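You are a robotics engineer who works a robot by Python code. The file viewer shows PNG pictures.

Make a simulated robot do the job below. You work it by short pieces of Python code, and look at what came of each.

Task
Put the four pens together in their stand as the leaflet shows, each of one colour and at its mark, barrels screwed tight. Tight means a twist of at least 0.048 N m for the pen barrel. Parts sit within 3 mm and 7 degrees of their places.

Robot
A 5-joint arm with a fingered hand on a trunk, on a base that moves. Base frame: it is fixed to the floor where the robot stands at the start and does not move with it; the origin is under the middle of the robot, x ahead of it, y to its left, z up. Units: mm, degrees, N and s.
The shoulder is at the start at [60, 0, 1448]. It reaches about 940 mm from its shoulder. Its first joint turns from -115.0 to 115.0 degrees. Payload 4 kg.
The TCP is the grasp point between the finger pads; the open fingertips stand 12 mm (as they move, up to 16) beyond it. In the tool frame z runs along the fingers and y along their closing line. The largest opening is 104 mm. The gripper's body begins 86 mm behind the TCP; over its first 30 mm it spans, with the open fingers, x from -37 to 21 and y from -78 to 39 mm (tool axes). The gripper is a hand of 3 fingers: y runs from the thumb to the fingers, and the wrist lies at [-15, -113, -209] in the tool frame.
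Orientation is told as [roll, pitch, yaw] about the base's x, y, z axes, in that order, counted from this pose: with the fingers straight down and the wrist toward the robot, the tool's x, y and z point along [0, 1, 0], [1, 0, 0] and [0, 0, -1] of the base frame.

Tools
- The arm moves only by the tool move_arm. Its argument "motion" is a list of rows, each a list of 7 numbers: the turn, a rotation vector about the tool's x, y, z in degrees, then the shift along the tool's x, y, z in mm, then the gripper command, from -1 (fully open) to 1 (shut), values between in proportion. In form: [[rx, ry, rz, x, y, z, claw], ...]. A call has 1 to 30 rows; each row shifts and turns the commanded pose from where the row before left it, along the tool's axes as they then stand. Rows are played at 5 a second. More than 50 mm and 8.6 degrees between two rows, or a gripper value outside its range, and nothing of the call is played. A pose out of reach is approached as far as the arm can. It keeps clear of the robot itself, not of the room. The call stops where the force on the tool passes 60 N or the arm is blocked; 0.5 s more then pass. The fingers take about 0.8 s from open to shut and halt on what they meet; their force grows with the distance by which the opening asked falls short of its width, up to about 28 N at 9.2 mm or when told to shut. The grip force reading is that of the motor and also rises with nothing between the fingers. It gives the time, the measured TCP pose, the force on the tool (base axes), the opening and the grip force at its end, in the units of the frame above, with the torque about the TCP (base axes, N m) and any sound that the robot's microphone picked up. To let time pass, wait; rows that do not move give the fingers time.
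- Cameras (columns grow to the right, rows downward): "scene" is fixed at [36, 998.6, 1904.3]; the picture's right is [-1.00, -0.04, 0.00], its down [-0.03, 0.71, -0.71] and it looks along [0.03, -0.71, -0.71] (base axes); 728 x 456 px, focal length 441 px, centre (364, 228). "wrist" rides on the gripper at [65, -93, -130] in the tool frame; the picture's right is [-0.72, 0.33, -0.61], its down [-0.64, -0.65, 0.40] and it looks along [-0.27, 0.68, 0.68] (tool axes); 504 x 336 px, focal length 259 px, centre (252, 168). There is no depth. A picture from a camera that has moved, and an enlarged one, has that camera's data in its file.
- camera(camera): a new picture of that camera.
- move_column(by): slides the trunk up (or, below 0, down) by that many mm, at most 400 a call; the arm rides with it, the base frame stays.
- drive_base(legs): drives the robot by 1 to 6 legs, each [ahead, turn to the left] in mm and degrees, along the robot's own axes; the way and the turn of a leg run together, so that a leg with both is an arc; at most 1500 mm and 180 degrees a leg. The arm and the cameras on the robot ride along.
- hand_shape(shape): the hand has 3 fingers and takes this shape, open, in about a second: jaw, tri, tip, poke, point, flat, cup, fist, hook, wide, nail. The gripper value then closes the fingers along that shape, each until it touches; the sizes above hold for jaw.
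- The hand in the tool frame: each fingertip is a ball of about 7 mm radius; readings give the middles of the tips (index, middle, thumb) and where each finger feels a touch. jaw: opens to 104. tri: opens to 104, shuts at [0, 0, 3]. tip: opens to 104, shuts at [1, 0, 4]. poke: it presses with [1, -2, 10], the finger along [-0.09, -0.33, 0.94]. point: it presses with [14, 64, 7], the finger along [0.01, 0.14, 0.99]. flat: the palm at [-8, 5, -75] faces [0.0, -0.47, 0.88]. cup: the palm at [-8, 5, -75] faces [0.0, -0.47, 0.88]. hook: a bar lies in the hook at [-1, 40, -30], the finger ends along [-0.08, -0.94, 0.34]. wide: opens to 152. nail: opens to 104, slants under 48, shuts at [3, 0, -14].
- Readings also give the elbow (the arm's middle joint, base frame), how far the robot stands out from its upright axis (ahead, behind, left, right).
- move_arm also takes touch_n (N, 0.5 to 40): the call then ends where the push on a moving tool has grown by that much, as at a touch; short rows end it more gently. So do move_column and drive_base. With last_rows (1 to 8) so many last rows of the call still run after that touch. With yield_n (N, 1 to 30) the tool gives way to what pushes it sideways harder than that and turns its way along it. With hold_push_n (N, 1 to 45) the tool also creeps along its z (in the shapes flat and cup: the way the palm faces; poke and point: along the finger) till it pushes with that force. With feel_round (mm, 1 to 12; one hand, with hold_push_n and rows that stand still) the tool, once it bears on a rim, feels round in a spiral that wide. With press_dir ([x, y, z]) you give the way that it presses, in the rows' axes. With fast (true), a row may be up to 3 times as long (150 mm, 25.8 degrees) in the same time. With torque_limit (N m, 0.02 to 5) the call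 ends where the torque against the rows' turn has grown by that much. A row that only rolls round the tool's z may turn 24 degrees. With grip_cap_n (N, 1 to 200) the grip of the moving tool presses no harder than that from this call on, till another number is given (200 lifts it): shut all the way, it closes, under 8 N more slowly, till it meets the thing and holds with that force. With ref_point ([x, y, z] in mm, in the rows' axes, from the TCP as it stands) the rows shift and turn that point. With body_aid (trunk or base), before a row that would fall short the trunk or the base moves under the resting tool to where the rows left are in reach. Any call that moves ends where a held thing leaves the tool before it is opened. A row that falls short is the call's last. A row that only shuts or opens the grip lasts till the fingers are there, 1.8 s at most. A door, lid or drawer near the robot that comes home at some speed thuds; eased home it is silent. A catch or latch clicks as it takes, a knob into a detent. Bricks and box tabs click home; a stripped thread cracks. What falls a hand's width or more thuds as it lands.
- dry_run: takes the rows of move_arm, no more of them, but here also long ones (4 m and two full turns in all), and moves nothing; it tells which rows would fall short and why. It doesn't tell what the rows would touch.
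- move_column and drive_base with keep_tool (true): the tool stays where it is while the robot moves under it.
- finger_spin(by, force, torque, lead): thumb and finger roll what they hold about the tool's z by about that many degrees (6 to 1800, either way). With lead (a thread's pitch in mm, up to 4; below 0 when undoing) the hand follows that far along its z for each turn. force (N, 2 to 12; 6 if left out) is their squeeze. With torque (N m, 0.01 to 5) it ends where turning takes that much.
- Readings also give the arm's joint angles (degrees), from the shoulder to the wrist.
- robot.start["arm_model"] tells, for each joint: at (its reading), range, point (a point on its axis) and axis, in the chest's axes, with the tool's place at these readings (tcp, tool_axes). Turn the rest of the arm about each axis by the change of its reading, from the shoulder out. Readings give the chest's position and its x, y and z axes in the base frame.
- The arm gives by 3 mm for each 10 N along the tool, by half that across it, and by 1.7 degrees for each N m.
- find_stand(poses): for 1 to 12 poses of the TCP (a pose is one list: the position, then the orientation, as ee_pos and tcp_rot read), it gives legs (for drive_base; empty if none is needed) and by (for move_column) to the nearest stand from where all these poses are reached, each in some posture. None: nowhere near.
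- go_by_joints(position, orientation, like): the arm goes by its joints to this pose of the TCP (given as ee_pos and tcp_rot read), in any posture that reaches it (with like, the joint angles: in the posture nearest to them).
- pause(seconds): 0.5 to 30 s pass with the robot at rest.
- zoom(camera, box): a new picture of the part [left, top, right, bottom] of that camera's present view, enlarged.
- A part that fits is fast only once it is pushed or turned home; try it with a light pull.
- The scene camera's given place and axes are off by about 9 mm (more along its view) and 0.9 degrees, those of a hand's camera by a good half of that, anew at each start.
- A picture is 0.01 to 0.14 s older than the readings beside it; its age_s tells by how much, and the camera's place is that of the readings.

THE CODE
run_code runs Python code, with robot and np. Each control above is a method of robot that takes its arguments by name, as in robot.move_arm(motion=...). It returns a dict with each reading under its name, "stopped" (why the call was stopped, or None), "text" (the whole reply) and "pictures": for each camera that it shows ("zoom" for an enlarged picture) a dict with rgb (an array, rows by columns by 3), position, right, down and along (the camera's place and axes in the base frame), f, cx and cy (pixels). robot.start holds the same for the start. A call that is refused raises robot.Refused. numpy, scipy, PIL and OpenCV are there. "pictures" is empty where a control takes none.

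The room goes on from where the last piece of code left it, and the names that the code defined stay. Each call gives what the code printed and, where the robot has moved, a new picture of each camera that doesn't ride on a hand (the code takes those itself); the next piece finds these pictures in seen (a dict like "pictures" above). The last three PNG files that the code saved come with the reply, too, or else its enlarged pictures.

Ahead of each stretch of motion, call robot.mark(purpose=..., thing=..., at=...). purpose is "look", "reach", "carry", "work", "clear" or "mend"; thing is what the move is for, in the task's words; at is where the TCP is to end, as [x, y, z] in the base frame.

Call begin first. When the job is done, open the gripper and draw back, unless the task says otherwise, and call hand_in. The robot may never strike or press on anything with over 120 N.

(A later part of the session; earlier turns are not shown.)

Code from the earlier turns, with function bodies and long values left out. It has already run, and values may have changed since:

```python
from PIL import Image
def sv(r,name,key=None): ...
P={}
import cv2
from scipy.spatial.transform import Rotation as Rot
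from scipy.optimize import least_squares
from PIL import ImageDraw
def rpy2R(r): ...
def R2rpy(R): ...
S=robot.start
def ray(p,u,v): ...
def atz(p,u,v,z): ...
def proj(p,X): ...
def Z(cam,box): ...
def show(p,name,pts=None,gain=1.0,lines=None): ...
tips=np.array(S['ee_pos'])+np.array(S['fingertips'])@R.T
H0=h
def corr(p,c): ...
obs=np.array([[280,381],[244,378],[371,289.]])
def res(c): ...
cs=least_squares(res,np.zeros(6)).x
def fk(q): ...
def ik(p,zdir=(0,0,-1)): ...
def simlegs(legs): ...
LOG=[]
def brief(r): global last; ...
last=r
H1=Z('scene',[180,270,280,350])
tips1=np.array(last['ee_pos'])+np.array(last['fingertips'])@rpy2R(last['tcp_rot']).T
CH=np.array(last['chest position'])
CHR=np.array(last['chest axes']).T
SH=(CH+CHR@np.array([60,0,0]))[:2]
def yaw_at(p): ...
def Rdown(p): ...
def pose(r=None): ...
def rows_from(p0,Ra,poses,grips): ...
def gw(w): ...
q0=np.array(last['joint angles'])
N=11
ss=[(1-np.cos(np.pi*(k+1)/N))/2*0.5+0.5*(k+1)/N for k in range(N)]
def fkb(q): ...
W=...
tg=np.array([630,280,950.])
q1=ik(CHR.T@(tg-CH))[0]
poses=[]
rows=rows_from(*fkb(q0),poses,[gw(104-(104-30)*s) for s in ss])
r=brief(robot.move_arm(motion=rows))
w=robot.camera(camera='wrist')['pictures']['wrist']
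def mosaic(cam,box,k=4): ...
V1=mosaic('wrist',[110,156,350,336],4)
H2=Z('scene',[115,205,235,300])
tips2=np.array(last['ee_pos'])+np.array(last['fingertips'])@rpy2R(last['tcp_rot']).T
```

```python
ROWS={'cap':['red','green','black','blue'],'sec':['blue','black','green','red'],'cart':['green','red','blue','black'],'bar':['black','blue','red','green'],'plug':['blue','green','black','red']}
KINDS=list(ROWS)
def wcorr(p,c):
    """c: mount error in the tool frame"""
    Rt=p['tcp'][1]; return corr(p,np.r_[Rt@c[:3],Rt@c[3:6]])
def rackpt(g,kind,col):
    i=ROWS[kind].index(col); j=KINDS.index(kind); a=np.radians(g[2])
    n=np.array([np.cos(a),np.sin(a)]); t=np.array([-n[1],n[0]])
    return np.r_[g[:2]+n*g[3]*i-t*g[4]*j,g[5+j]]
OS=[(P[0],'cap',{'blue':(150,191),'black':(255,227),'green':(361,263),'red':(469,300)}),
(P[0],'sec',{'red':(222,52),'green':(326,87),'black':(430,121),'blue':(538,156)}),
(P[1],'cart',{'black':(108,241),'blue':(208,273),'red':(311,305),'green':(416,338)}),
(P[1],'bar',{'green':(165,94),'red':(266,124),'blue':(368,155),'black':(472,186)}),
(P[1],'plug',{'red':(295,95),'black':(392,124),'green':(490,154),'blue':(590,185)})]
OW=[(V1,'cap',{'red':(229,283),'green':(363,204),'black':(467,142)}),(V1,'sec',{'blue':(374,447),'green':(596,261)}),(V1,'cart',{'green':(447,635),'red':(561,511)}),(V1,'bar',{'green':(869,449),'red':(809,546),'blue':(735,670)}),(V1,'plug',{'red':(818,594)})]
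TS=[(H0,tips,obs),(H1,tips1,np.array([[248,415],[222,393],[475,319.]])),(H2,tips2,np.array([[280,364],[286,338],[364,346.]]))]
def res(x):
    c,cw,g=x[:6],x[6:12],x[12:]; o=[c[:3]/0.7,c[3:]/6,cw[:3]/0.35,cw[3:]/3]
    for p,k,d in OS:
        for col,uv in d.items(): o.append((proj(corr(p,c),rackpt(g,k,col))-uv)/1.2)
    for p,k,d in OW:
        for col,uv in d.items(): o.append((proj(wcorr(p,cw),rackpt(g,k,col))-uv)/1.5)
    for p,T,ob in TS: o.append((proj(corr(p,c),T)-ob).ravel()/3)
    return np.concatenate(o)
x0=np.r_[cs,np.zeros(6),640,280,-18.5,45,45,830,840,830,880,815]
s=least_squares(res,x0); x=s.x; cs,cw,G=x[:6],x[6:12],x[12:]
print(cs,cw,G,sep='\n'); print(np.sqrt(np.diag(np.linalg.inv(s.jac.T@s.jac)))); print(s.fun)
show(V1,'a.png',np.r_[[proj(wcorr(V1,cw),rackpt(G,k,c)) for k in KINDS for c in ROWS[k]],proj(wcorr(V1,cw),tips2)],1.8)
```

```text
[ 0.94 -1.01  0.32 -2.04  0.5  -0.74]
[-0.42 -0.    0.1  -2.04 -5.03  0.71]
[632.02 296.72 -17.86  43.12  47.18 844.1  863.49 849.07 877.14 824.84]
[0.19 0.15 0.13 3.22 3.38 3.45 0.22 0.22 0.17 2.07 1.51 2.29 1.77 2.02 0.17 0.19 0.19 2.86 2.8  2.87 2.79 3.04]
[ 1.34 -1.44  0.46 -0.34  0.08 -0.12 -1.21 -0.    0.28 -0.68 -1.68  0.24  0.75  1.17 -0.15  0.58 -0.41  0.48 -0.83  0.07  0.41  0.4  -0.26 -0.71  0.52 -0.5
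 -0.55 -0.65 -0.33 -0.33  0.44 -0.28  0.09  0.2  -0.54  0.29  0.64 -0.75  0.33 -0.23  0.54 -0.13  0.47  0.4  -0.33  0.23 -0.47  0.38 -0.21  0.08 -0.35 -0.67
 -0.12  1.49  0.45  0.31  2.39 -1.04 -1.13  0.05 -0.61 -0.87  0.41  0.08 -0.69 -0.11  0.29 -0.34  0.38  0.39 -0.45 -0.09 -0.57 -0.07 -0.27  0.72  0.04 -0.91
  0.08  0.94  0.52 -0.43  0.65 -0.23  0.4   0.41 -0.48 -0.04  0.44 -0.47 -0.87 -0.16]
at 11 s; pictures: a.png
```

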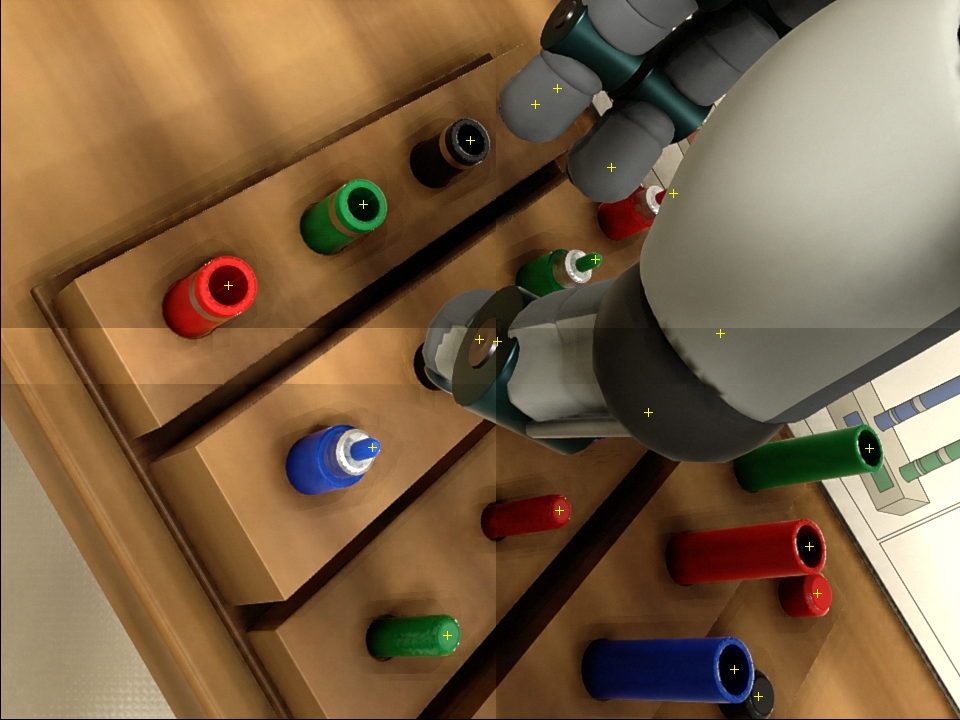

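```python
pf,Rf=fkb(np.array(last['joint angles'])); print(pf,pose()[0],R2rpy(Rf))
SH=SH+(pose()[0]-pf)[:2]; print(SH,yaw_at(pose()[0]))
GRIP=gw(30); READ=[]
def brief(r):
    global last
    last=r; LOG.append(r['text']); READ.append({k:v for k,v in r.items() if k not in('text','pictures')})
    print('t',r['time'],'pos',r['ee_pos'],'rot',r['tcp_rot'],'F',r['contact_force'],'w',r['gripper_width'],'gf',r['finger_force'],'STOP' if r['stopped'] else '',r['stopped'] or '')
    return r
def plan(pts,step=32,g=None,gspan=(0,1),rnd=15,start=None,nmin=2):
    """smooth tool-down path through pts (corners rounded), eased at both ends"""
    p0,Ra=start or pose(); Q=[p0]+[np.array(p,float) for p in pts]; D=[Q[0]]
    for i in range(1,len(Q)-1):
        a=Q[i-1]-Q[i]; b=Q[i+1]-Q[i]; rr=min(rnd,np.linalg.norm(a)*.5,np.linalg.norm(b)*.5)
        A_=Q[i]+a/np.linalg.norm(a)*rr; B_=Q[i]+b/np.linalg.norm(b)*rr
        D+=[(1-u)**2*A_+2*u*(1-u)*Q[i]+u*u*B_ for u in np.linspace(0,1,8)]
    D=np.array(D+[Q[-1]]); L=np.r_[0,np.cumsum(np.linalg.norm(np.diff(D,axis=0),axis=1))]
    N=max(nmin,int(np.ceil(L[-1]/step*1.35))); u=(np.arange(N)+1)/N; s=0.6*(1-np.cos(np.pi*u))/2+0.4*u
    PP=np.stack([np.interp(s*L[-1],L,D[:,k]) for k in range(3)],1)
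    g1=GRIP if g is None else g
    gs=[GRIP+(g1-GRIP)*np.clip((v-gspan[0])/(gspan[1]-gspan[0]),0,1) for v in s]
    return rows_from(p0,Ra,[(p,Rdown(p)) for p in PP],gs)
def run(rows,**kw):
    global GRIP
    r=brief(robot.move_arm(motion=rows,**kw)); GRIP=rows[-1][6]; return r
c=rackpt(G,'cap','red'); tg=c+[0,0,26]
robot.mark(purpose='reach',thing='red pen cap',at=(c+[0,0,-9]).tolist())
r=run(plan([tg],g=gw(24))); print(tg,r['fingertips'])
V2=mosaic('wrist',[130,130,380,336],4); show(V2,'a.png',np.r_[[proj(wcorr(V2,cw),rackpt(G,k,c)) for k in KINDS for c in ROWS[k]]],1.5)
```

```text
[629.01 279.08 950.08] [627.8 278.1 949.4] [-0.11  0.01  6.45]
[235.41 219.89] 6.299410537203343
t 12.8 pos [633.5, 298.1, 868.5] rot [0.1, 0.1, 8.8] F [0.5, -0.5, 0.6] w 24.5 gf 0.1  
[632.02 296.72 870.1 ] [[8.3, 18.4, 3.6], [-8.6, 19.0, 4.3], [-0.7, -20.1, 2.7]]
at 13 s; pictures: scene, a.png
```

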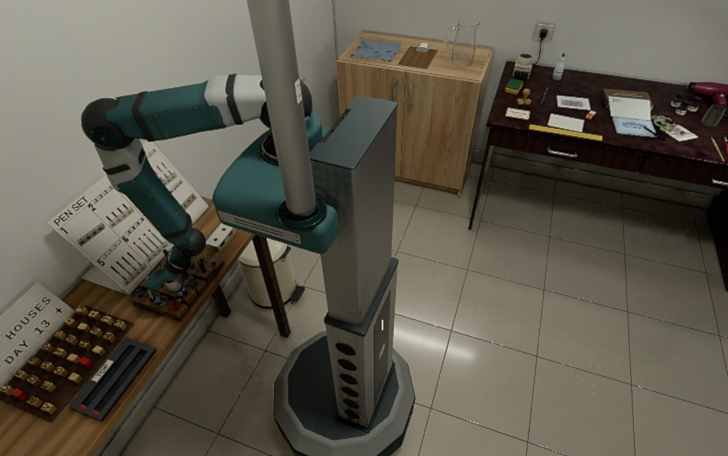

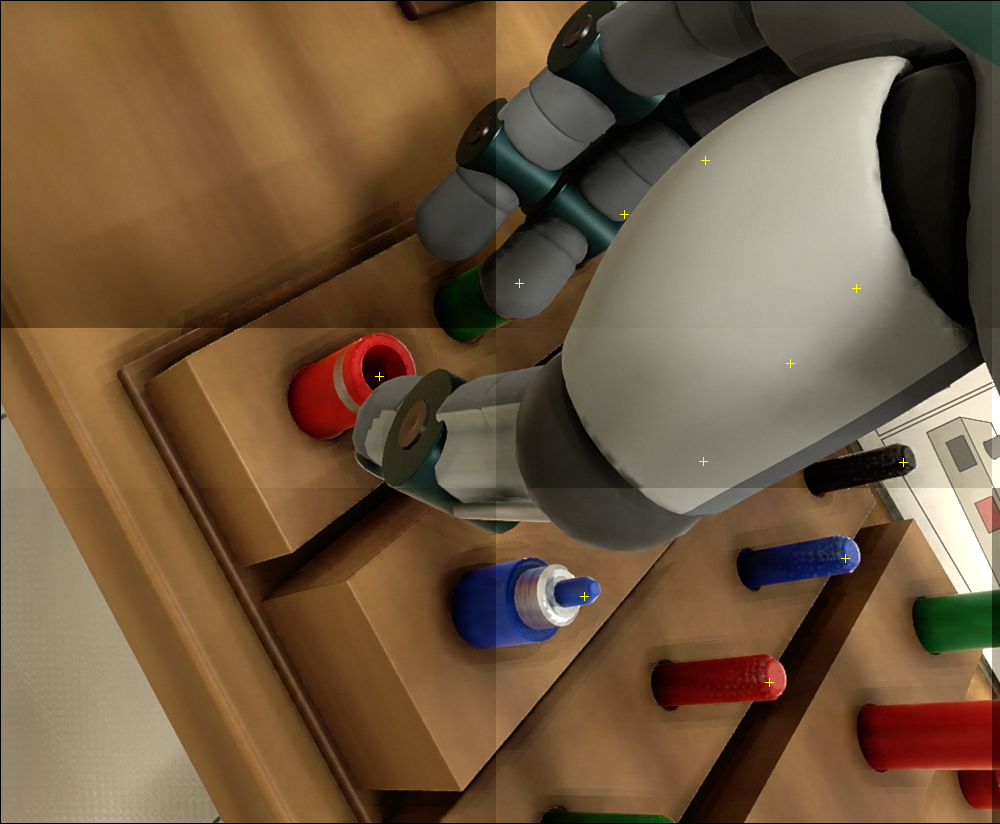

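```python
from scipy.ndimage import map_coordinates, gaussian_filter
def prep(p):
    if 'L' not in p:
        a=np.sqrt(p['rgb'].astype(np.float32)/255+0.01); p['L']=[gaussian_filter(a[...,k],0.9) for k in range(3)]
    return p['L']
def basis(ax):
    ax=np.array(ax,float); ax/=np.linalg.norm(ax); e1=np.cross([0,1,0],ax); e1/=np.linalg.norm(e1); return e1,np.cross(ax,e1),ax
UP=np.array([0,0,1.])
def f_circ(cam,c,r,a0=0,a1=360,n=36,ax=UP):
    """angles counted from the direction toward the camera (0 = near side, 90 = right side as seen)"""
    e1,e2,ax=basis(ax); d=cam['position']-c; b=np.arctan2(d@e2,d@e1)
    a=b+np.radians(np.linspace(a0,a1,n,endpoint=(a1-a0<360))); u=np.cos(a)[:,None]*e1+np.sin(a)[:,None]*e2
    tg=-np.sin(a)[:,None]*e1+np.cos(a)[:,None]*e2
    return c+r*u,u,tg
def f_sil(cam,c,r,h0,h1,side,n=12,ax=UP):
    """side +1 right as seen, -1 left; h along the axis from c"""
    e1,e2,ax=basis(ax); d=cam['position']-c; b=np.arctan2(d@e2,d@e1); D=np.hypot(d@e1,d@e2)
    a=b+side*np.arccos(r/D); u=np.cos(a)*e1+np.sin(a)*e2
    return c+r*u+np.linspace(h0,h1,n)[:,None]*ax,np.tile(u,(n,1)),np.tile(ax,(n,1))
def img_geo(cam,F):
    X,u,tg=F; a=proj(cam,X); t=proj(cam,X+tg*.05)-a; t/=np.linalg.norm(t,axis=1)[:,None]
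    nn=np.stack([-t[:,1],t[:,0]],1); nn*=np.sign(((proj(cam,X+u*.05)-a)*nn).sum(1))[:,None]; return a,nn,t
def find_edges(p,cam,F,s=6,thr=0.012,mask=None):
    L=prep(p); a,nn,t=img_geo(cam,F); ds=np.arange(-s-1,s+1.01,0.5); prof=0
    for w_ in(-1.5,0,1.5):
        Q=a[:,None]+ds[None,:,None]*nn[:,None]+w_*t[:,None]
        prof=prof+np.stack([map_coordinates(l,[Q[...,1]-.5,Q[...,0]-.5],order=1,mode='nearest') for l in L],-1)/3
    g=np.linalg.norm(prof[:,2:]-prof[:,:-2],axis=-1); dd=ds[1:-1]
    gw_=g*(1-0.4*(dd/s)**2); i=np.clip(gw_.argmax(1),1,len(dd)-2); k=np.arange(len(a))
    y0,y1,y2=g[k,i-1],g[k,i],g[k,i+1]; off=np.clip(0.5*(y0-y2)/np.minimum(y0-2*y1+y2,-1e-9),-1,1)*0.5
    e=a+(dd[i]+off)[:,None]*nn; Hh,Ww=L[0].shape
    ok=(y1>thr)&(y1>=y0)&(y1>=y2)&(a[:,0]>s+3)&(a[:,0]<Ww-s-3)&(a[:,1]>s+3)&(a[:,1]<Hh-s-3)
    if mask is not None: ok&=~mask[np.clip(a[:,1].astype(int),0,Hh-1),np.clip(a[:,0].astype(int),0,Ww-1)]
    return e,nn,ok
def crop(p,X,half=90,k=2,gain=1.5,curves=(),pts=()):
    u,v=X; l,t=int(u-half),int(v-half)
    im=Image.fromarray(np.clip(p['rgb']*float(gain),0,255).astype(np.uint8)).crop((l,t,l+2*half,t+2*half)).resize((int(2*half*k),)*2,Image.BICUBIC); d=ImageDraw.Draw(im)
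    for C_ in curves:
        for q in C_: x_,y_=(q[0]-l)*k,(q[1]-t)*k; d.ellipse([x_-1,y_-1,x_+1,y_+1],fill=(0,255,255))
    for q in pts: x_,y_=(q[0]-l)*k,(q[1]-t)*k; d.point([x_,y_],fill=(255,255,0)); d.point([x_+1,y_],fill=(255,255,0))
    return im
def tile(ims,name,nc=None):
    nc=nc or len(ims); w_,h_=ims[0].size; o=Image.new('RGB',(w_*nc,h_*((len(ims)+nc-1)//nc)))
    for i,m in enumerate(ims): o.paste(m,((i%nc)*w_,(i//nc)*h_))
    o.save(name)
OW+=[(V2,'cap',{'red':(381,366)}),(V2,'sec',{'blue':(590,590)}),(V2,'cart',{'red':(774,678),'blue':(850,555),'black':(906,461)})]
s=least_squares(res,x); x=s.x; cs,cw,G=x[:6],x[6:12],x[12:]
print(cs,cw,G,sep='\n'); print(np.sqrt(np.diag(np.linalg.inv(s.jac.T@s.jac)))); print(s.fun[-50:])
ims=[]
for p,k,col in[(V2,'cap','red'),(V2,'sec','blue'),(V2,'cart','red'),(V1,'cap','red'),(V1,'bar','blue'),(V1,'plug','red')]:
    cam=wcorr(p,cw); c=rackpt(G,k,col)
    cv_={'cap':[(0,7),(0,4.6),(-20,7)],'sec':[(0,2),(-8,5),(-15,7),(-30,7)],'cart':[(0,3.7),(-30,3.7)],'bar':[(0,7),(0,5),(-45,7)],'plug':[(0,7),(-10,7)]}[k]
    ims.append(crop(p,proj(cam,c+[0,0,cv_[-1][0]/2]),100,2,curves=[proj(cam,f_circ(cam,c+[0,0,h],r_,n=24)[0]) for h,r_ in cv_]))
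tile(ims,'a.png',3)
```

```text
[ 1.05 -1.05  0.31 -2.2  -1.92 -0.55]
[-0.9   0.11 -0.01 -0.17 -8.41 -0.61]
[629.48 299.73 -17.89  42.92  46.92 848.47 867.73 853.29 880.93 828.91]
[0.18 0.14 0.13 3.19 3.23 3.15 0.13 0.14 0.16 1.7  1.07 2.19 1.53 1.74 0.16 0.18 0.14 2.37 2.33 2.32 2.33 2.47]
[-0.67  0.49  0.1  -0.36  2.05 -1.36 -1.09 -0.97 -0.58 -1.43  0.61  0.29 -0.43 -0.09  0.33 -0.37  0.73  0.28  0.2  -0.12 -0.33  1.18  0.93  2.47 -0.7  -0.45
 -0.06  0.61 -0.79 -0.13  0.1  -0.78 -0.12  0.56  0.18 -1.06  0.26  0.61  0.55 -0.21  0.66 -0.02  0.49  0.42 -0.59 -0.06  0.33 -0.51 -0.96 -0.21]
at 13 s; pictures: a.png
```

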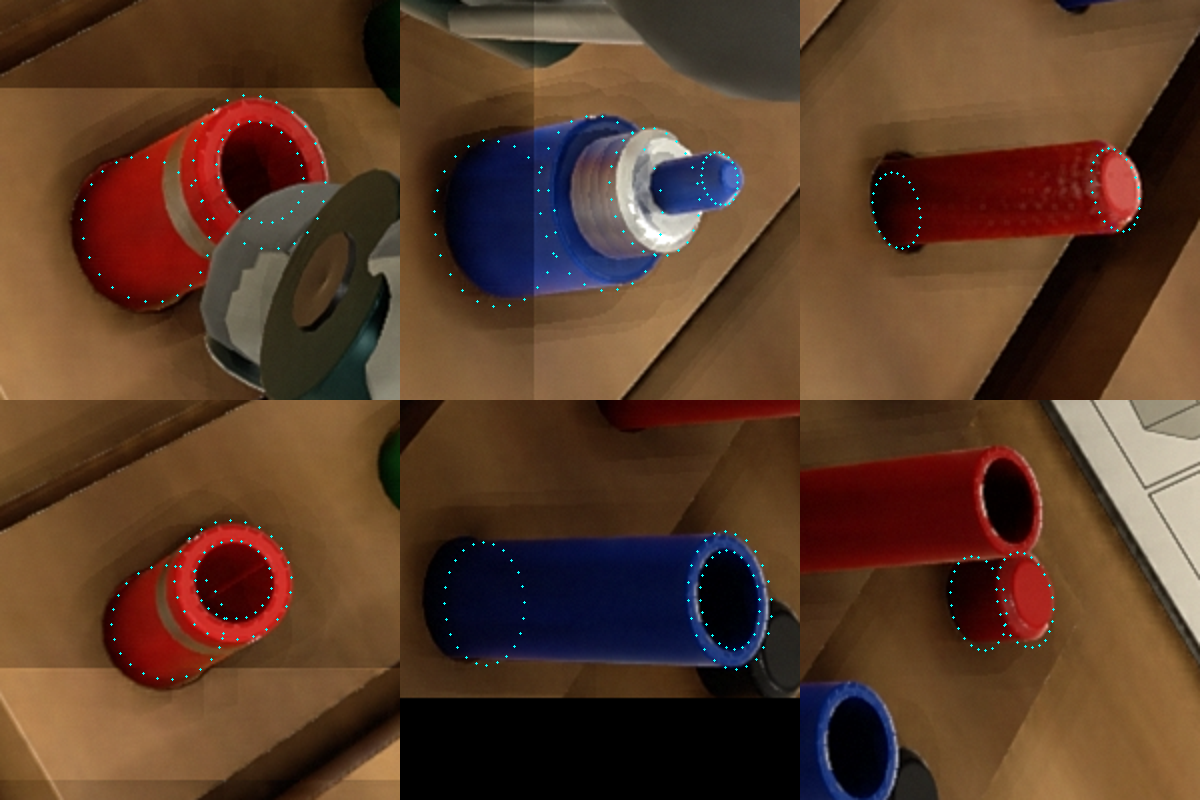

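```python
def f_sph(cam,c,r,a0,a1,n=16):
    """outline of a ball; angles in the picture (0 = right, 90 = down)"""
    d=c-cam['position']; D=np.linalg.norm(d); d=d/D; e1=cam['right']-d*(d@cam['right']); e1/=np.linalg.norm(e1); e2=np.cross(d,e1)
    a=np.radians(np.linspace(a0,a1,n)); u=np.cos(a)[:,None]*e1+np.sin(a)[:,None]*e2; tg=-np.sin(a)[:,None]*e1+np.cos(a)[:,None]*e2
    return c-d*r*r/D+u*r*np.sqrt(1-r*r/D/D),u,tg
V1['ft']=np.array([[9.1, 22.0, 4.1], [-9.6, 21.3, 2.9], [0.1, -22.8, 3.6]]); V2['ft']=np.array(last['fingertips'])
ims=[]
for c_ in (np.zeros(6),cw):
  for p in (V1,V2):
    cam=wcorr(p,c_); T=p['tcp'][0]+p['ft']@p['tcp'][1].T
    ims.append(crop(p,proj(cam,T.mean(0))+[-10,40],200,1.2,curves=[proj(cam,f_sph(cam,t,7,0,360,30)[0]) for t in T]))
tile(ims,'a.png',2)
for k in range(3):
    print(robot.camera(camera='wrist')['pictures']['wrist']['position'])
print(V2['tcp'][1].T@(V2['position']-V2['tcp'][0]),V1['tcp'][1].T@(V1['position']-V1['tcp'][0]))
np.set_printoptions(precision=4)
for p in (V1,V2): print([p['tcp'][1].T@p[k] for k in('right','down','along')])
np.set_printoptions(precision=2)
```

```text
[532.3 346.3 999.7]
[532.3 346.3 999.7]
[532.3 346.3 999.7]
[  63.34  -92.86 -130.93] [  64.42  -93.71 -131.4 ]
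[array([-0.7177,  0.3282, -0.6142]), array([-0.6421, -0.6533,  0.4011]), array([-0.2697,  0.6823,  0.6795])]
[array([-0.7188,  0.3256, -0.6142]), array([-0.641 , -0.6524,  0.4041]), array([-0.2691,  0.6842,  0.6777])]
at 13 s; pictures: a.png
```

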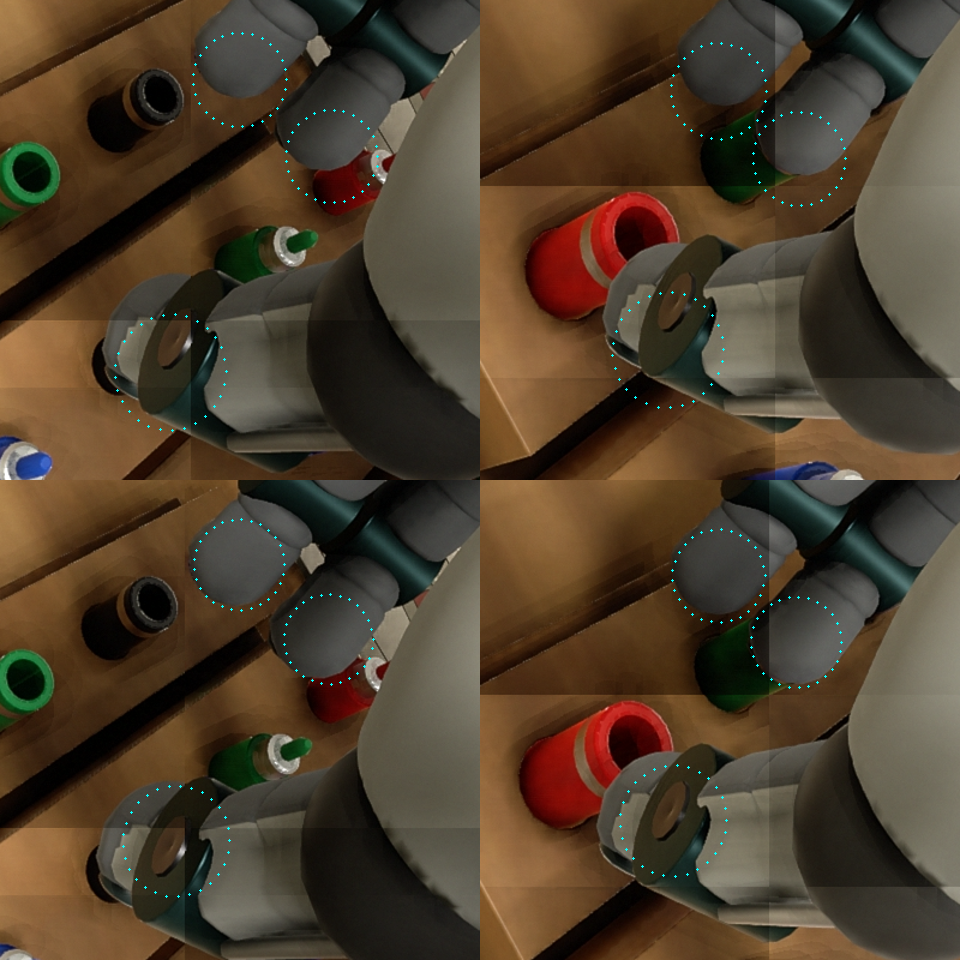

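```python
u,v=proj(corr(S['pictures']['scene'],cs),pose()[0])
H3=Z('scene',[u-30,v-20,u+30,v+20]); tips3=pose()[0]+V2['ft']@pose()[1].T
cam=corr(H3,cs)
show(H3,'a.png',[proj(cam,rackpt(G,'cap',c)) for c in ROWS['cap']],1.8,lines=[proj(cam,f_sph(cam,t,7,0,360,30)[0]) for t in tips3])
print(proj(cam,tips3))
```

```text
[[286.58 271.42]
 [298.75 217.31]
 [449.7  223.34]]
at 13 s; pictures: a.png
```

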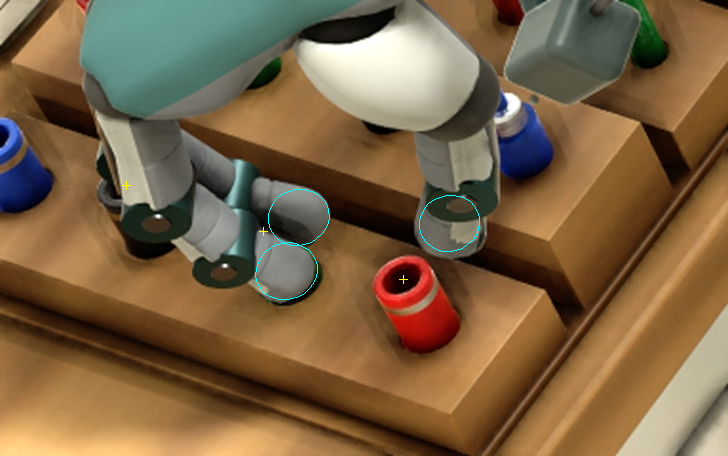

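```python
def tri(obsl):
    A_=np.zeros((3,3)); b=np.zeros(3)
    for cam,uv in obsl:
        d=ray(cam,*uv); M=np.eye(3)-np.outer(d,d); A_+=M; b+=M@cam['position']
    X=np.linalg.solve(A_,b); return X,[proj(c,X)-uv for c,uv in obsl]
def intool(X,ps=None):
    p,R=ps or pose(); return (np.asarray(X)-p)@R
for nm,a,b in[('DIP',(224,272),(480,133)),('PIP',(155,223),(577,30)),('thumbIP',(460,204),(413,422)),('captop',(402,279),(381,366))]:
    X,e=tri([(corr(H3,cs),a),(wcorr(V2,cw),b)]); print(nm,intool(X),e)
print(intool(rackpt(G,'cap','green')),intool(rackpt(G,'sec','blue')),intool(rackpt(G,'sec','black')))
```

```text
DIP [ 17.64  26.6  -11.01] [array([0.06, 0.59]), array([ 0.68, -0.12])]
PIP [ 20.07  33.56 -36.28] [array([0.17, 1.19]), array([ 1.6, -0. ])]
thumbIP [ 10.22 -31.55 -18.57] [array([1.17, 1.14]), array([ 2.7 , -1.57])]
captop [ 3.22 -4.   18.66] [array([0.23, 0.46]), array([ 0.66, -0.4 ])]
[-17.08  34.66  19.94] [-39.7  -24.79   0.75] [-58.97  13.56   0.65]
at 13 s; pictures: none, as the robot has not moved
```

```python
CMD=pose()[0].copy()
def go(pts,step=32,g=None,gspan=(0,1),rnd=15,nmin=2,extra=(),**kw):
    global CMD
    rows=plan(pts,step,g,gspan,rnd,start=(CMD,Rdown(CMD)),nmin=nmin)+[list(e) for e in extra]
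    r=run(rows,**kw)
    CMD=np.array(pts[-1],float) if not r['stopped'] else pose()[0].copy()
    print('   cmd',CMD,'err',pose()[0]-CMD,'dyaw %.2f'%(r['tcp_rot'][2]-yaw_at(CMD))); return r
def snap(box=[130,130,380,336],k=4):
    p=mosaic('wrist',box,k); p['ft']=np.array(last['fingertips']); p['cmd']=CMD.copy(); p['i']=len(VS); p['read']=len(READ)-1; VS.append(p); return p
VS=[V1,V2]; V1['i']=0; V2['i']=1
tg=CMD+Rdown(CMD)@[2.7,-5.3,22.3]
r=go([CMD+Rdown(CMD)@[2.7,-5.3,8],tg],step=12,g=gw(22),rnd=4)
V3=snap()
r=run([[0,0,0,0,0,0,1]],grip_cap_n=12); print(r['text'])
V4=snap()
tile([crop(p,(430,360),200,1.3,1.4) for p in(V3,V4)],'a.png')
```

```text
t 13.8 pos [627.8, 300.9, 847.1] rot [0.1, 0.1, 9.3] F [-0.2, 0.0, 0.7] w 23.1 gf 0.1  
   cmd [627.84 299.94 846.2 ] err [-0.04  0.96  0.9 ] dyaw -0.11
t 15.2 pos [627.9, 300.9, 847.2] rot [0.1, 0.1, 9.3] F [1.1, 0.3, 0.1] w 6.4 gf 7.0  
time: 15.2
ee_pos: [627.9, 300.9, 847.2]
tcp_rot: [0.1, 0.1, 9.3]
contact_force: [1.1, 0.3, 0.1]
mean force: [0.47, -0.09, 0.16]
torque: [0.0, 0.0, -0.01]
gripper_width: 6.4
finger_force: 7.0
shape: tri
fingertips: [[7.8, 5.2, 3.2], [-7.7, 11.4, 4.0], [0.6, -11.4, 3.7]]
touch: [[2.6, 3.0, 4.3], [-7.2, 6.0, 4.1], [-1.5, -6.3, 2.8]]
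joint angles: [-29.3, 90.0, 0.0, 104.5, 0.0, -51.4, 0.1]
elbow: [570.8, 278.5, 1409.3]
joints allow a turn about the tool's z of: [0.0, 0.0]
trunk travel left (down, up): [-961.0, 29.0]
robot x, y, heading: [178.2, 242.6, -19.8]
stands out: [454.0, 286.0, 326.0, 326.0]
chest position: [180.1, 241.5, 1446.9]
chest axes: [[0.9403, -0.3403, -0.0001], [0.3403, 0.9403, -0.0002], [0.0002, 0.0001, 1.0]]
at 15 s; pictures: scene, a.png
```

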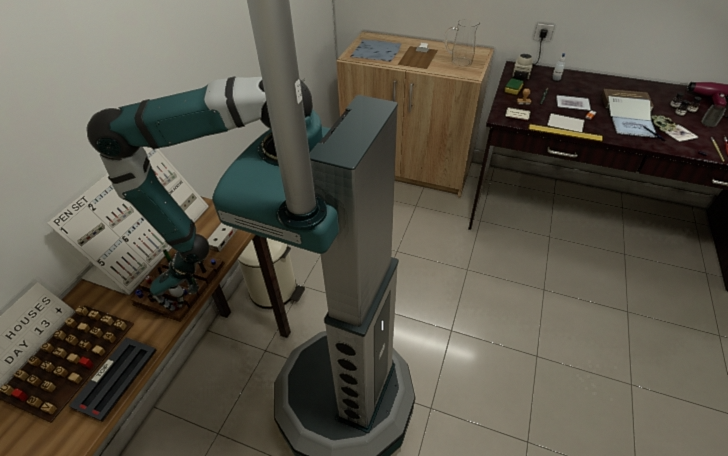

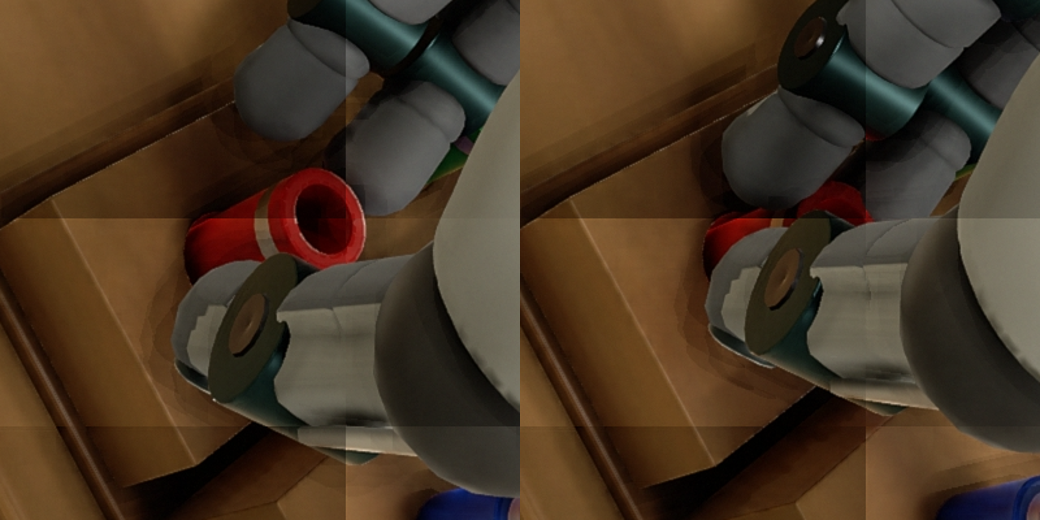

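```python
H4=Z('scene',[u-30,v-20,u+30,v+20]); tips4=pose()[0]+V4['ft']@pose()[1].T
cam=corr(H4,cs)
show(H4,'a.png',[proj(cam,rackpt(G,'cap',c)) for c in ROWS['cap']],1.8,lines=[proj(cam,f_sph(cam,t,7,0,360,30)[0]) for t in tips4])
ims=[]
for p in (V3,V4):
    cam=wcorr(p,cw); T=p['tcp'][0]+p['ft']@p['tcp'][1].T; c=rackpt(G,'cap','red')
    ims.append(crop(p,(450,340),130,2,curves=[proj(cam,f_sph(cam,t,7,0,360,30)[0]) for t in T]+[proj(cam,f_circ(cam,c+[0,0,h],r_,n=24)[0]) for h,r_ in[(0,6.8),(-22,7.3)]]))
tile(ims,'b.png'); print(V3['ft'],intool(rackpt(G,'cap','red')))
```

```text
[[  7.4  17.2   3.3]
 [ -8.7  16.3   2.9]
 [  0.4 -14.3   1.8]] [-1.41  1.37 -1.28]
at 15 s; pictures: a.png, b.png
```

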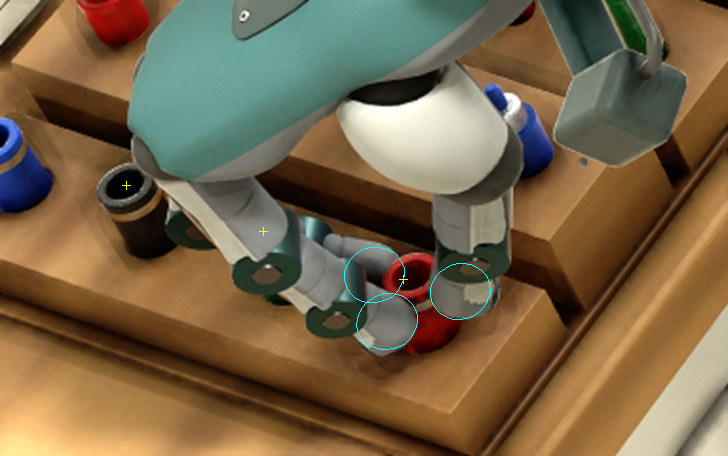

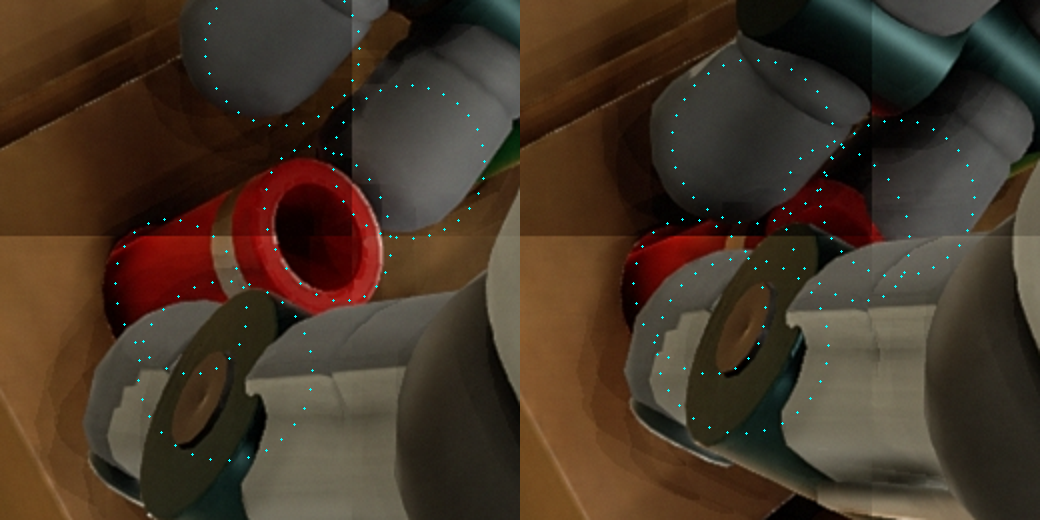

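```python
C=corr(P[2],cs)
HOLEPX={'black':(245,323),'red':(313,240),'blue':(378,161),'green':(440,85)}
X,e=tri([(corr(P[0],cs),(520,449)),(wcorr(V2,cw),(119,372)),(wcorr(V1,cw),(33,290))]); print('plate corner',X,e)
for z in (815,825,835): print(z,[atz(C,*HOLEPX[c],z) for c in HOLEPX])
robot.mark(purpose='carry',thing='red pen cap',at=[570,-10,850])
r=go([CMD+[0,0,45],[612,255,942]],step=18,rnd=20); print(r['fingertips'],r.get('touch'))
V5=snap([100,130,350,336]); show(V5,'a.png',gain=1.4)
```

```text
plate corner [615.39 329.64 806.57] [array([0.84, 0.23]), array([ 1.1 , -0.09]), array([ 0.03, -1.07])]
815 [array([597.7 ,  17.18, 815.  ]), array([581.9 , -30.75, 815.  ]), array([566.08, -78.36, 815.  ]), array([ 550.45, -126.11,  815.  ])]
825 [array([592.52,  26.17, 825.  ]), array([576.86, -21.32, 825.  ]), array([561.19, -68.49, 825.  ]), array([ 545.7, -115.8,  825. ])]
835 [array([587.34,  35.17, 835.  ]), array([571.83, -11.88, 835.  ]), array([556.3 , -58.62, 835.  ]), array([ 540.96, -105.48,  835.  ])]
t 17.4 pos [613.0, 257.3, 945.1] rot [0.1, -0.1, 2.9] F [0.6, 0.2, 0.7] w 5.5 gf 12.2  
   cmd [612. 255. 942.] err [1.  2.3 3.1] dyaw -0.18
[[8.4, 4.1, 3.4], [-9.9, 11.8, 4.8], [1.1, -9.6, 1.3]] [[2.7, 1.9, 2.7], [-7.8, 7.3, 4.6], [-0.7, -3.6, 2.9]]
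at 17 s; pictures: scene, a.png
```

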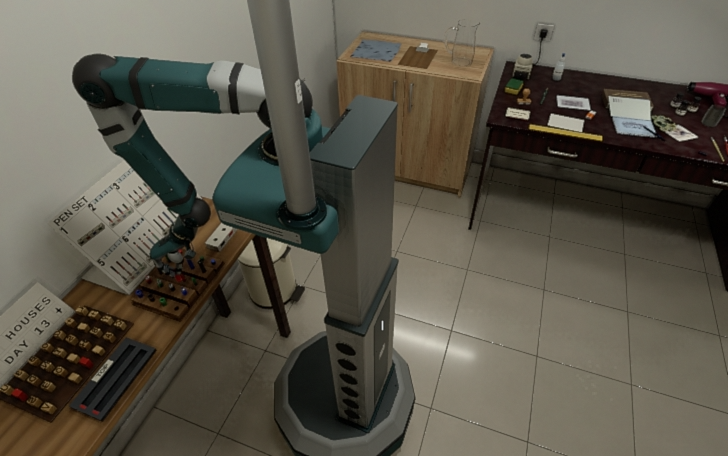

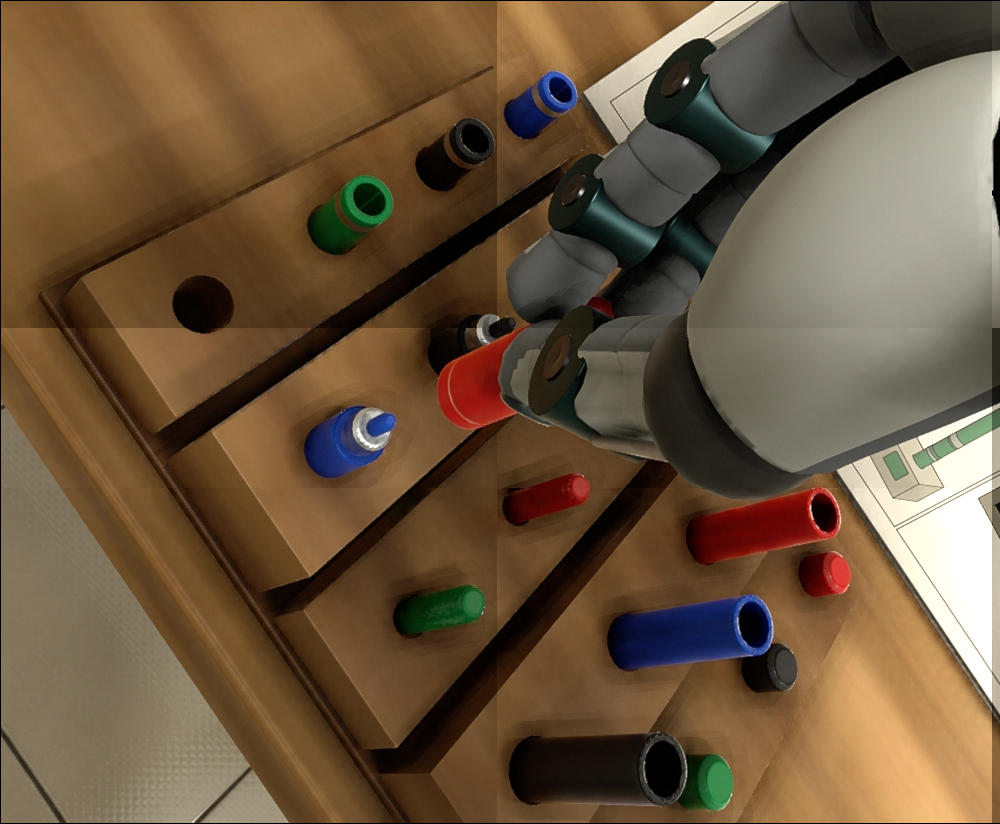

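```python
def scn(X,hw=30):
    u,v=proj(corr(S['pictures']['scene'],cs),X); p=Z('scene',[u-hw,v-hw*.626,u+hw,v+hw*.626]); p['cam']='scene'; return p
H5=scn(pose()[0]+[0,0,-15],25); tips5=pose()[0]+V5['ft']@pose()[1].T; cam=corr(H5,cs)
p,R=pose(); c=p+R@[-4,0.5,-2]
show(H5,'a.png',[proj(cam,c),proj(cam,c+[0,0,-42])],1.8,lines=[proj(cam,f_sph(cam,t,7,0,360,30)[0]) for t in tips5])
z=Z('wrist',[195,185,279,241]); z['tcp']=pose(); cam=wcorr(z,cw)
show(z,'b.png',lines=[proj(cam,f_circ(cam,c+[0,0,h],6.8,n=40)[0]) for h in(0,-42)])
print(robot.pause.__doc__)
```

```text
None
at 17 s; pictures: a.png, b.png
```

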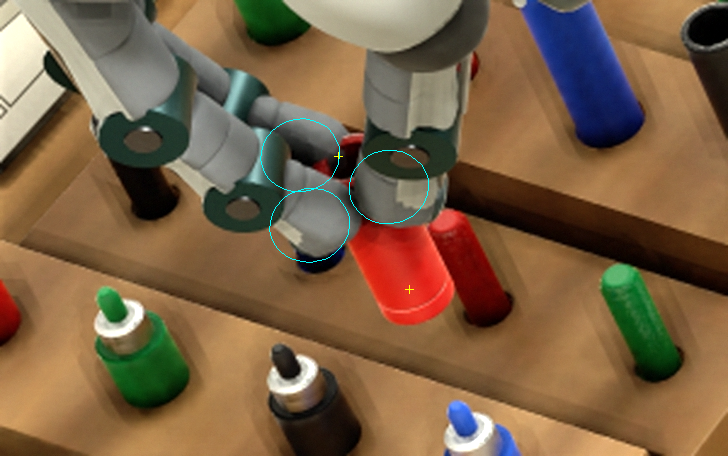

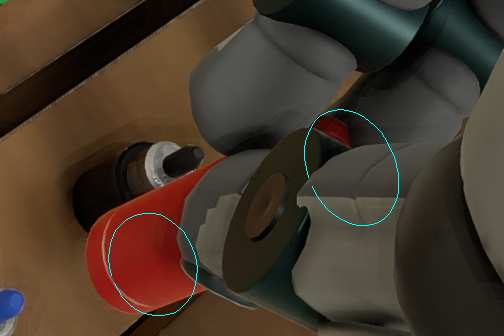

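```python
from scipy.sparse import lil_matrix
HPOLY=np.array([(212,238),(222,219),(224,195),(230,178),(243,160),(262,135),(300,95),(504,95),(504,240),(385,222),(305,268),(285,272),(250,273),(222,258)],float)
def handmask(p):
    if 'mask' not in p:
        m=np.zeros(p['rgb'].shape[:2],np.uint8)
        if p.get('cam')=='wrist':
            k=p['f']/258.6; cv2.fillPoly(m,[((HPOLY-[252,168])*k+[p['cx'],p['cy']]).astype(np.int32)],1)
        p['mask']=m>0
    return p['mask']
def colat(p,Q):
    if 'B' not in p: p['B']=cv2.GaussianBlur(p['rgb'].astype(np.float32),(0,0),1.2)
    Hh,Ww=p['B'].shape[:2]; return p['B'][np.clip(Q[:,1].astype(int),0,Hh-1),np.clip(Q[:,0].astype(int),0,Ww-1)]+1
def iswood(c): return (c[:,1]/c[:,0]>0.52)&(c[:,1]/c[:,0]<0.83)&(c[:,2]/c[:,0]>0.2)&(c[:,2]/c[:,0]<0.62)&(c[:,0]>22)
MT=np.array([65,-93,-130.]); 
def camR(p): return np.stack([p['right'],p['down'],p['along']],1)
U,_,Vt=np.linalg.svd(sum(p['tcp'][1].T@camR(p) for p in VS)); MR=U@Vt
print(np.array([intool(p['position'],p['tcp']) for p in VS]))
def meas_pose(p):
    Rc=camR(p)@MR.T; U,_,Vt=np.linalg.svd(Rc+p['tcp'][1]); R=U@Vt
    return (p['tcp'][0]+p['position']-R@MT)/2,R
PAR={'cs':cs.copy(),'cw':cw.copy(),'G':G.copy(),'cap':np.array([6.8,4.5,22,7.4]),'sec':np.array([6.6,5,2.2,30,7.2]),'cart':np.array([3.9,31,4.5]),'bar':np.array([6.7,5.2,50,7.3]),'plug':np.array([6.7,10,7.3])}
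PRI={'cs':(np.zeros(6),np.array([.7]*3+[6]*3)),'cw':(np.zeros(6),np.array([.5]*3+[4]*3))}
for k in KINDS: PRI[k]=(PAR[k].copy(),np.ones(len(PAR[k]))*3)
def tpose(p,Q=None):
    Q=Q or PAR; e=Q.get('e%d'%p['i'],np.zeros(6))
    if 'mp' not in p: p['mp']=meas_pose(p)
    return p['mp'][0]+e[3:],Rot.from_rotvec(e[:3],degrees=True).as_matrix()@p['mp'][1]
def CAM(p,Q=None):
    Q=Q or PAR
    if p.get('cam')!='wrist': return corr({k:p[k] for k in('position','right','down','along','f','cx','cy')},Q['cs'])
    t,R=tpose(p,Q); Rc=R@Rot.from_rotvec(Q['cw'][:3],degrees=True).as_matrix()@MR
    return dict(position=t+R@(MT+Q['cw'][3:]),right=Rc[:,0],down=Rc[:,1],along=Rc[:,2],f=p['f'],cx=p['cx'],cy=p['cy'])
def rackfeats(cam,k,col,Q,present=True):
    c=rackpt(Q['G'],k,col); d=Q[k]; F=[]
    if not present: return [('dark',f_circ(cam,c-[0,0,d[-2]],d[-1],n=24))]
    if k=='cap': F=[('in',f_circ(cam,c,d[1],n=16))]+[('out',f_sil(cam,c,d[0],-17,-7,s,5)) for s in(1,-1)]
    if k=='sec': F=[('out',f_sil(cam,c,d[0],-26,-17,s,5)) for s in(1,-1)]+[('out',f_sil(cam,c,d[2],-4,-2,s,2)) for s in(1,-1)]+[('out',f_circ(cam,c-[0,0,1.5],d[2]*.8,160,200,2))]
    if k=='cart': F=[('out',f_sil(cam,c,d[0],-25,-3,s,7)) for s in(1,-1)]+[('out',f_circ(cam,c,d[0]-.8,150,210,4))]
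    if k=='bar': F=[('in',f_circ(cam,c,d[1],n=16))]+[('out',f_sil(cam,c,d[0],-42,-3,s,7)) for s in(1,-1)]
    if k=='plug': F=[('out',f_sil(cam,c,d[0],-6,-3,s,3)) for s in(1,-1)]+[('out',f_circ(cam,c,d[0]-.8,140,220,6))]
    return F+[('dark',f_circ(cam,c-[0,0,d[-2]],d[-1],-60,60,6))]
GONE=set()
def edges_for(p,cam,feats,s,mask=None):
    E=[];Nn=[];OK=[]
    for typ,F in feats:
        e,nn,ok=find_edges(p,cam,F,s,mask=handmask(p) if mask is None else mask); o=colat(p,e+3.5*nn); i_=colat(p,e-3*nn)
        if typ=='out': ok&=iswood(o)&(~iswood(i_)|(i_.sum(1)<.5*o.sum(1)))
        if typ=='dark': ok&=iswood(o)&(i_.sum(1)<.8*o.sum(1))
        if typ=='in': ok&=(i_.sum(1)<.8*o.sum(1))
        if typ=='white': ok&=(i_[:,2]/i_[:,0]>.7)&iswood(o)
        if typ=='whole': ok&=(o[:,2]/o[:,0]>.7)&(i_.sum(1)<.93*o.sum(1))
        E.append(e);Nn.append(nn);OK.append(ok)
    return np.concatenate(E),np.concatenate(Nn),np.concatenate(OK)
def detect(p,s=6):
    cam=CAM(p); p['obs']=[]
    for fn in p['fns']:
        e,nn,ok=edges_for(p,cam,fn(cam,PAR),s)
        if ok.sum()>=4: p['obs'].append((fn,e[ok],nn[ok],ok))
def rack_fns(gone,skip=()):
    return [(lambda cam,Q,k=k,c=c,pr=((k,c) not in gone):rackfeats(cam,k,c,Q,pr)) for k in KINDS for c in ROWS[k] if (k,c) not in skip]
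def pic_res(p,Q):
    cam=CAM(p,Q); o=[np.zeros(0)]
    for fn,e,nn,ok in p['obs']:
        X=np.concatenate([F[0] for _,F in fn(cam,Q)])[ok]; r=((proj(cam,X)-e)*nn).sum(1)/0.8
        o.append(np.sign(r)*np.sqrt(2*np.log1p(r*r/2)))
    for fn,uv,sg in p.get('pts',[]): o.append(((proj(cam,fn(Q,p))-uv)/sg).ravel())
    return np.concatenate(o)
def solve(pics,keys,iters=4,verbose=True):
    """Gauss-Newton; each picture's own pose error is free too"""
    for p in pics:
        if p.get('cam')=='wrist':
            k='e%d'%p['i']; PAR.setdefault(k,np.zeros(6)); PRI.setdefault(k,(np.zeros(6),np.array([.08]*3+[.45]*3)))
    keys=list(keys)+['e%d'%p['i'] for p in pics if p.get('cam')=='wrist']
    ix={};n=0
    for k in keys: ix[k]=n; n+=len(PAR[k])
    for it in range(iters):
        Hs=np.eye(n)*1e-6; g=np.zeros(n); cost=0; m=0
        for p in pics:
            r0=pic_res(p,PAR); J=np.zeros((len(r0),n))
            for k in keys:
                if k[0]=='e' and k!='e%d'%p.get('i',-1): continue
                if k=='cs' and p.get('cam')=='wrist' or k=='cw' and p.get('cam')!='wrist': continue
                for j in range(len(PAR[k])):
                    Q=dict(PAR); Q[k]=PAR[k].copy(); Q[k][j]+=1e-3; J[:,ix[k]+j]=(pic_res(p,Q)-r0)/1e-3
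            Hs+=J.T@J; g+=J.T@r0; cost+=r0@r0; m+=len(r0)
        for k in keys:
            if k in PRI:
                sl=np.arange(len(PAR[k]))+ix[k]; Hs[sl,sl]+=1/PRI[k][1]**2; g[sl]+=(PAR[k]-PRI[k][0])/PRI[k][1]**2
        dx=-np.linalg.solve(Hs,g)*0.8
        for k in keys: PAR[k]=PAR[k]+dx[ix[k]:ix[k]+len(PAR[k])]
    sd=np.sqrt(np.diag(np.linalg.inv(Hs)))
    if verbose:
        print('n',m,'rms %.2f'%np.sqrt(cost/max(m,1)))
        for k in keys: print(' ',k,PAR[k],'+-',sd[ix[k]:ix[k]+len(PAR[k])])
def overlay(p,name,gain=1.4):
    cam=CAM(p); im=Image.fromarray(np.clip(p['rgb']*gain,0,255).astype(np.uint8)); d=ImageDraw.Draw(im)
    for fn,e,nn,ok in p['obs']:
        X=proj(cam,np.concatenate([F[0] for _,F in fn(cam,PAR)])[ok]); r=((X-e)*nn).sum(1)
        for q,rr in zip(X,r): d.ellipse([q[0]-1,q[1]-1,q[0]+1,q[1]+1],fill=(0,255,255) if abs(rr)<1.5 else (255,0,255))
    im.save(name)
for p in (P[0],P[1]): p['fns']=rack_fns(set())
for p in VS[:3]: p['fns']=rack_fns(set())
V4['fns']=rack_fns(set(),[('cap','red')]); GONE.add(('cap','red')); V5['fns']=rack_fns(GONE)
# manual picks as a start
for p in [P[0],P[1],H0,H1,H2]+VS: p['obs']=[]; p['pts']=[]
for p,k,d in OS+OW:
    for col,uv in d.items(): p['pts'].append(((lambda Q,p,k=k,col=col:rackpt(Q['G'],k,col)),np.array(uv)+.5,4))
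for k,col,uv in[('cap','green',(370,197)),('cap','black',(474,139)),('cap','blue',(560,89)),('bar','red',(824,512)),('bar','blue',(753,625)),('bar','black',(664,768)),('plug','red',(838,574)),('cart','red',(580,489)),('cart','green',(472,603))]:
    V5['pts'].append(((lambda Q,p,k=k,col=col:rackpt(Q['G'],k,col)),np.array(uv)+.5,3))
for p,T,ob in TS: p['pts'].append((lambda Q,p,T=T:T,ob,4))
PICS=[P[0],P[1],H0,H1,H2]+VS
import time; t0=time.time()
solve(PICS,['cs','cw','G'],4,False)
for s_ in(7,5,4):
    for p in [P[0],P[1]]+VS: detect(p,s_)
    solve(PICS,['cs','cw','G']+KINDS,4,s_==4)
print(time.time()-t0)
overlay(V5,'a.png'); overlay(V3,'b.png')
```

```text
[[  64.42  -93.71 -131.4 ]
 [  63.34  -92.86 -130.93]
 [  63.88  -93.16 -130.43]
 [  63.78  -93.18 -130.33]
 [  63.48  -93.99 -130.55]]
n 1424 rms 0.63
  cs [  1.43  -0.61   2.74 -22.4  -20.61   8.09] +- [0.06 0.05 0.1  1.85 1.87 2.55]
  cw [ 0.02  0.47 -2.25  2.72 -1.97  2.28] +- [0.05 0.07 0.1  1.9  1.24 2.47]
  G [634.89 308.96 -15.26  42.89  47.21 841.6  863.13 846.04 873.51 821.07] +- [1.69 1.84 0.09 0.13 0.14 2.83 2.78 2.82 2.77 2.89]
  cap [ 6.89  4.62 22.55  7.56] +- [0.04 0.03 0.12 0.05]
  sec [ 6.67  5.    1.95 32.34  6.63] +- [0.03 3.   0.04 0.21 0.1 ]
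  cart [ 4.06 30.29  4.79] +- [0.02 0.15 0.08]
  bar [ 6.56  5.1  49.91  7.28] +- [0.03 0.03 0.21 0.1 ]
  plug [ 6.57 12.24  6.53] +- [0.05 0.25 0.19]
  e0 [-0.01 -0.01  0.04  0.82  0.49  0.53] +- [0.05 0.05 0.04 0.22 0.22 0.28]
  e1 [-0.   -0.04 -0.01 -0.47  0.68 -0.33] +- [0.05 0.06 0.04 0.22 0.22 0.26]
  e2 [-0.03 -0.02 -0.   -0.33  0.37  0.16] +- [0.06 0.06 0.04 0.23 0.24 0.29]
  e3 [-0.03 -0.05 -0.   -0.3   0.38  0.2 ] +- [0.06 0.06 0.04 0.23 0.24 0.29]
  e4 [ 0.05  0.04  0.11  0.07 -1.94 -0.53] +- [0.05 0.05 0.04 0.24 0.23 0.27]
56.15188193321228
at 17 s; pictures: a.png, b.png
```

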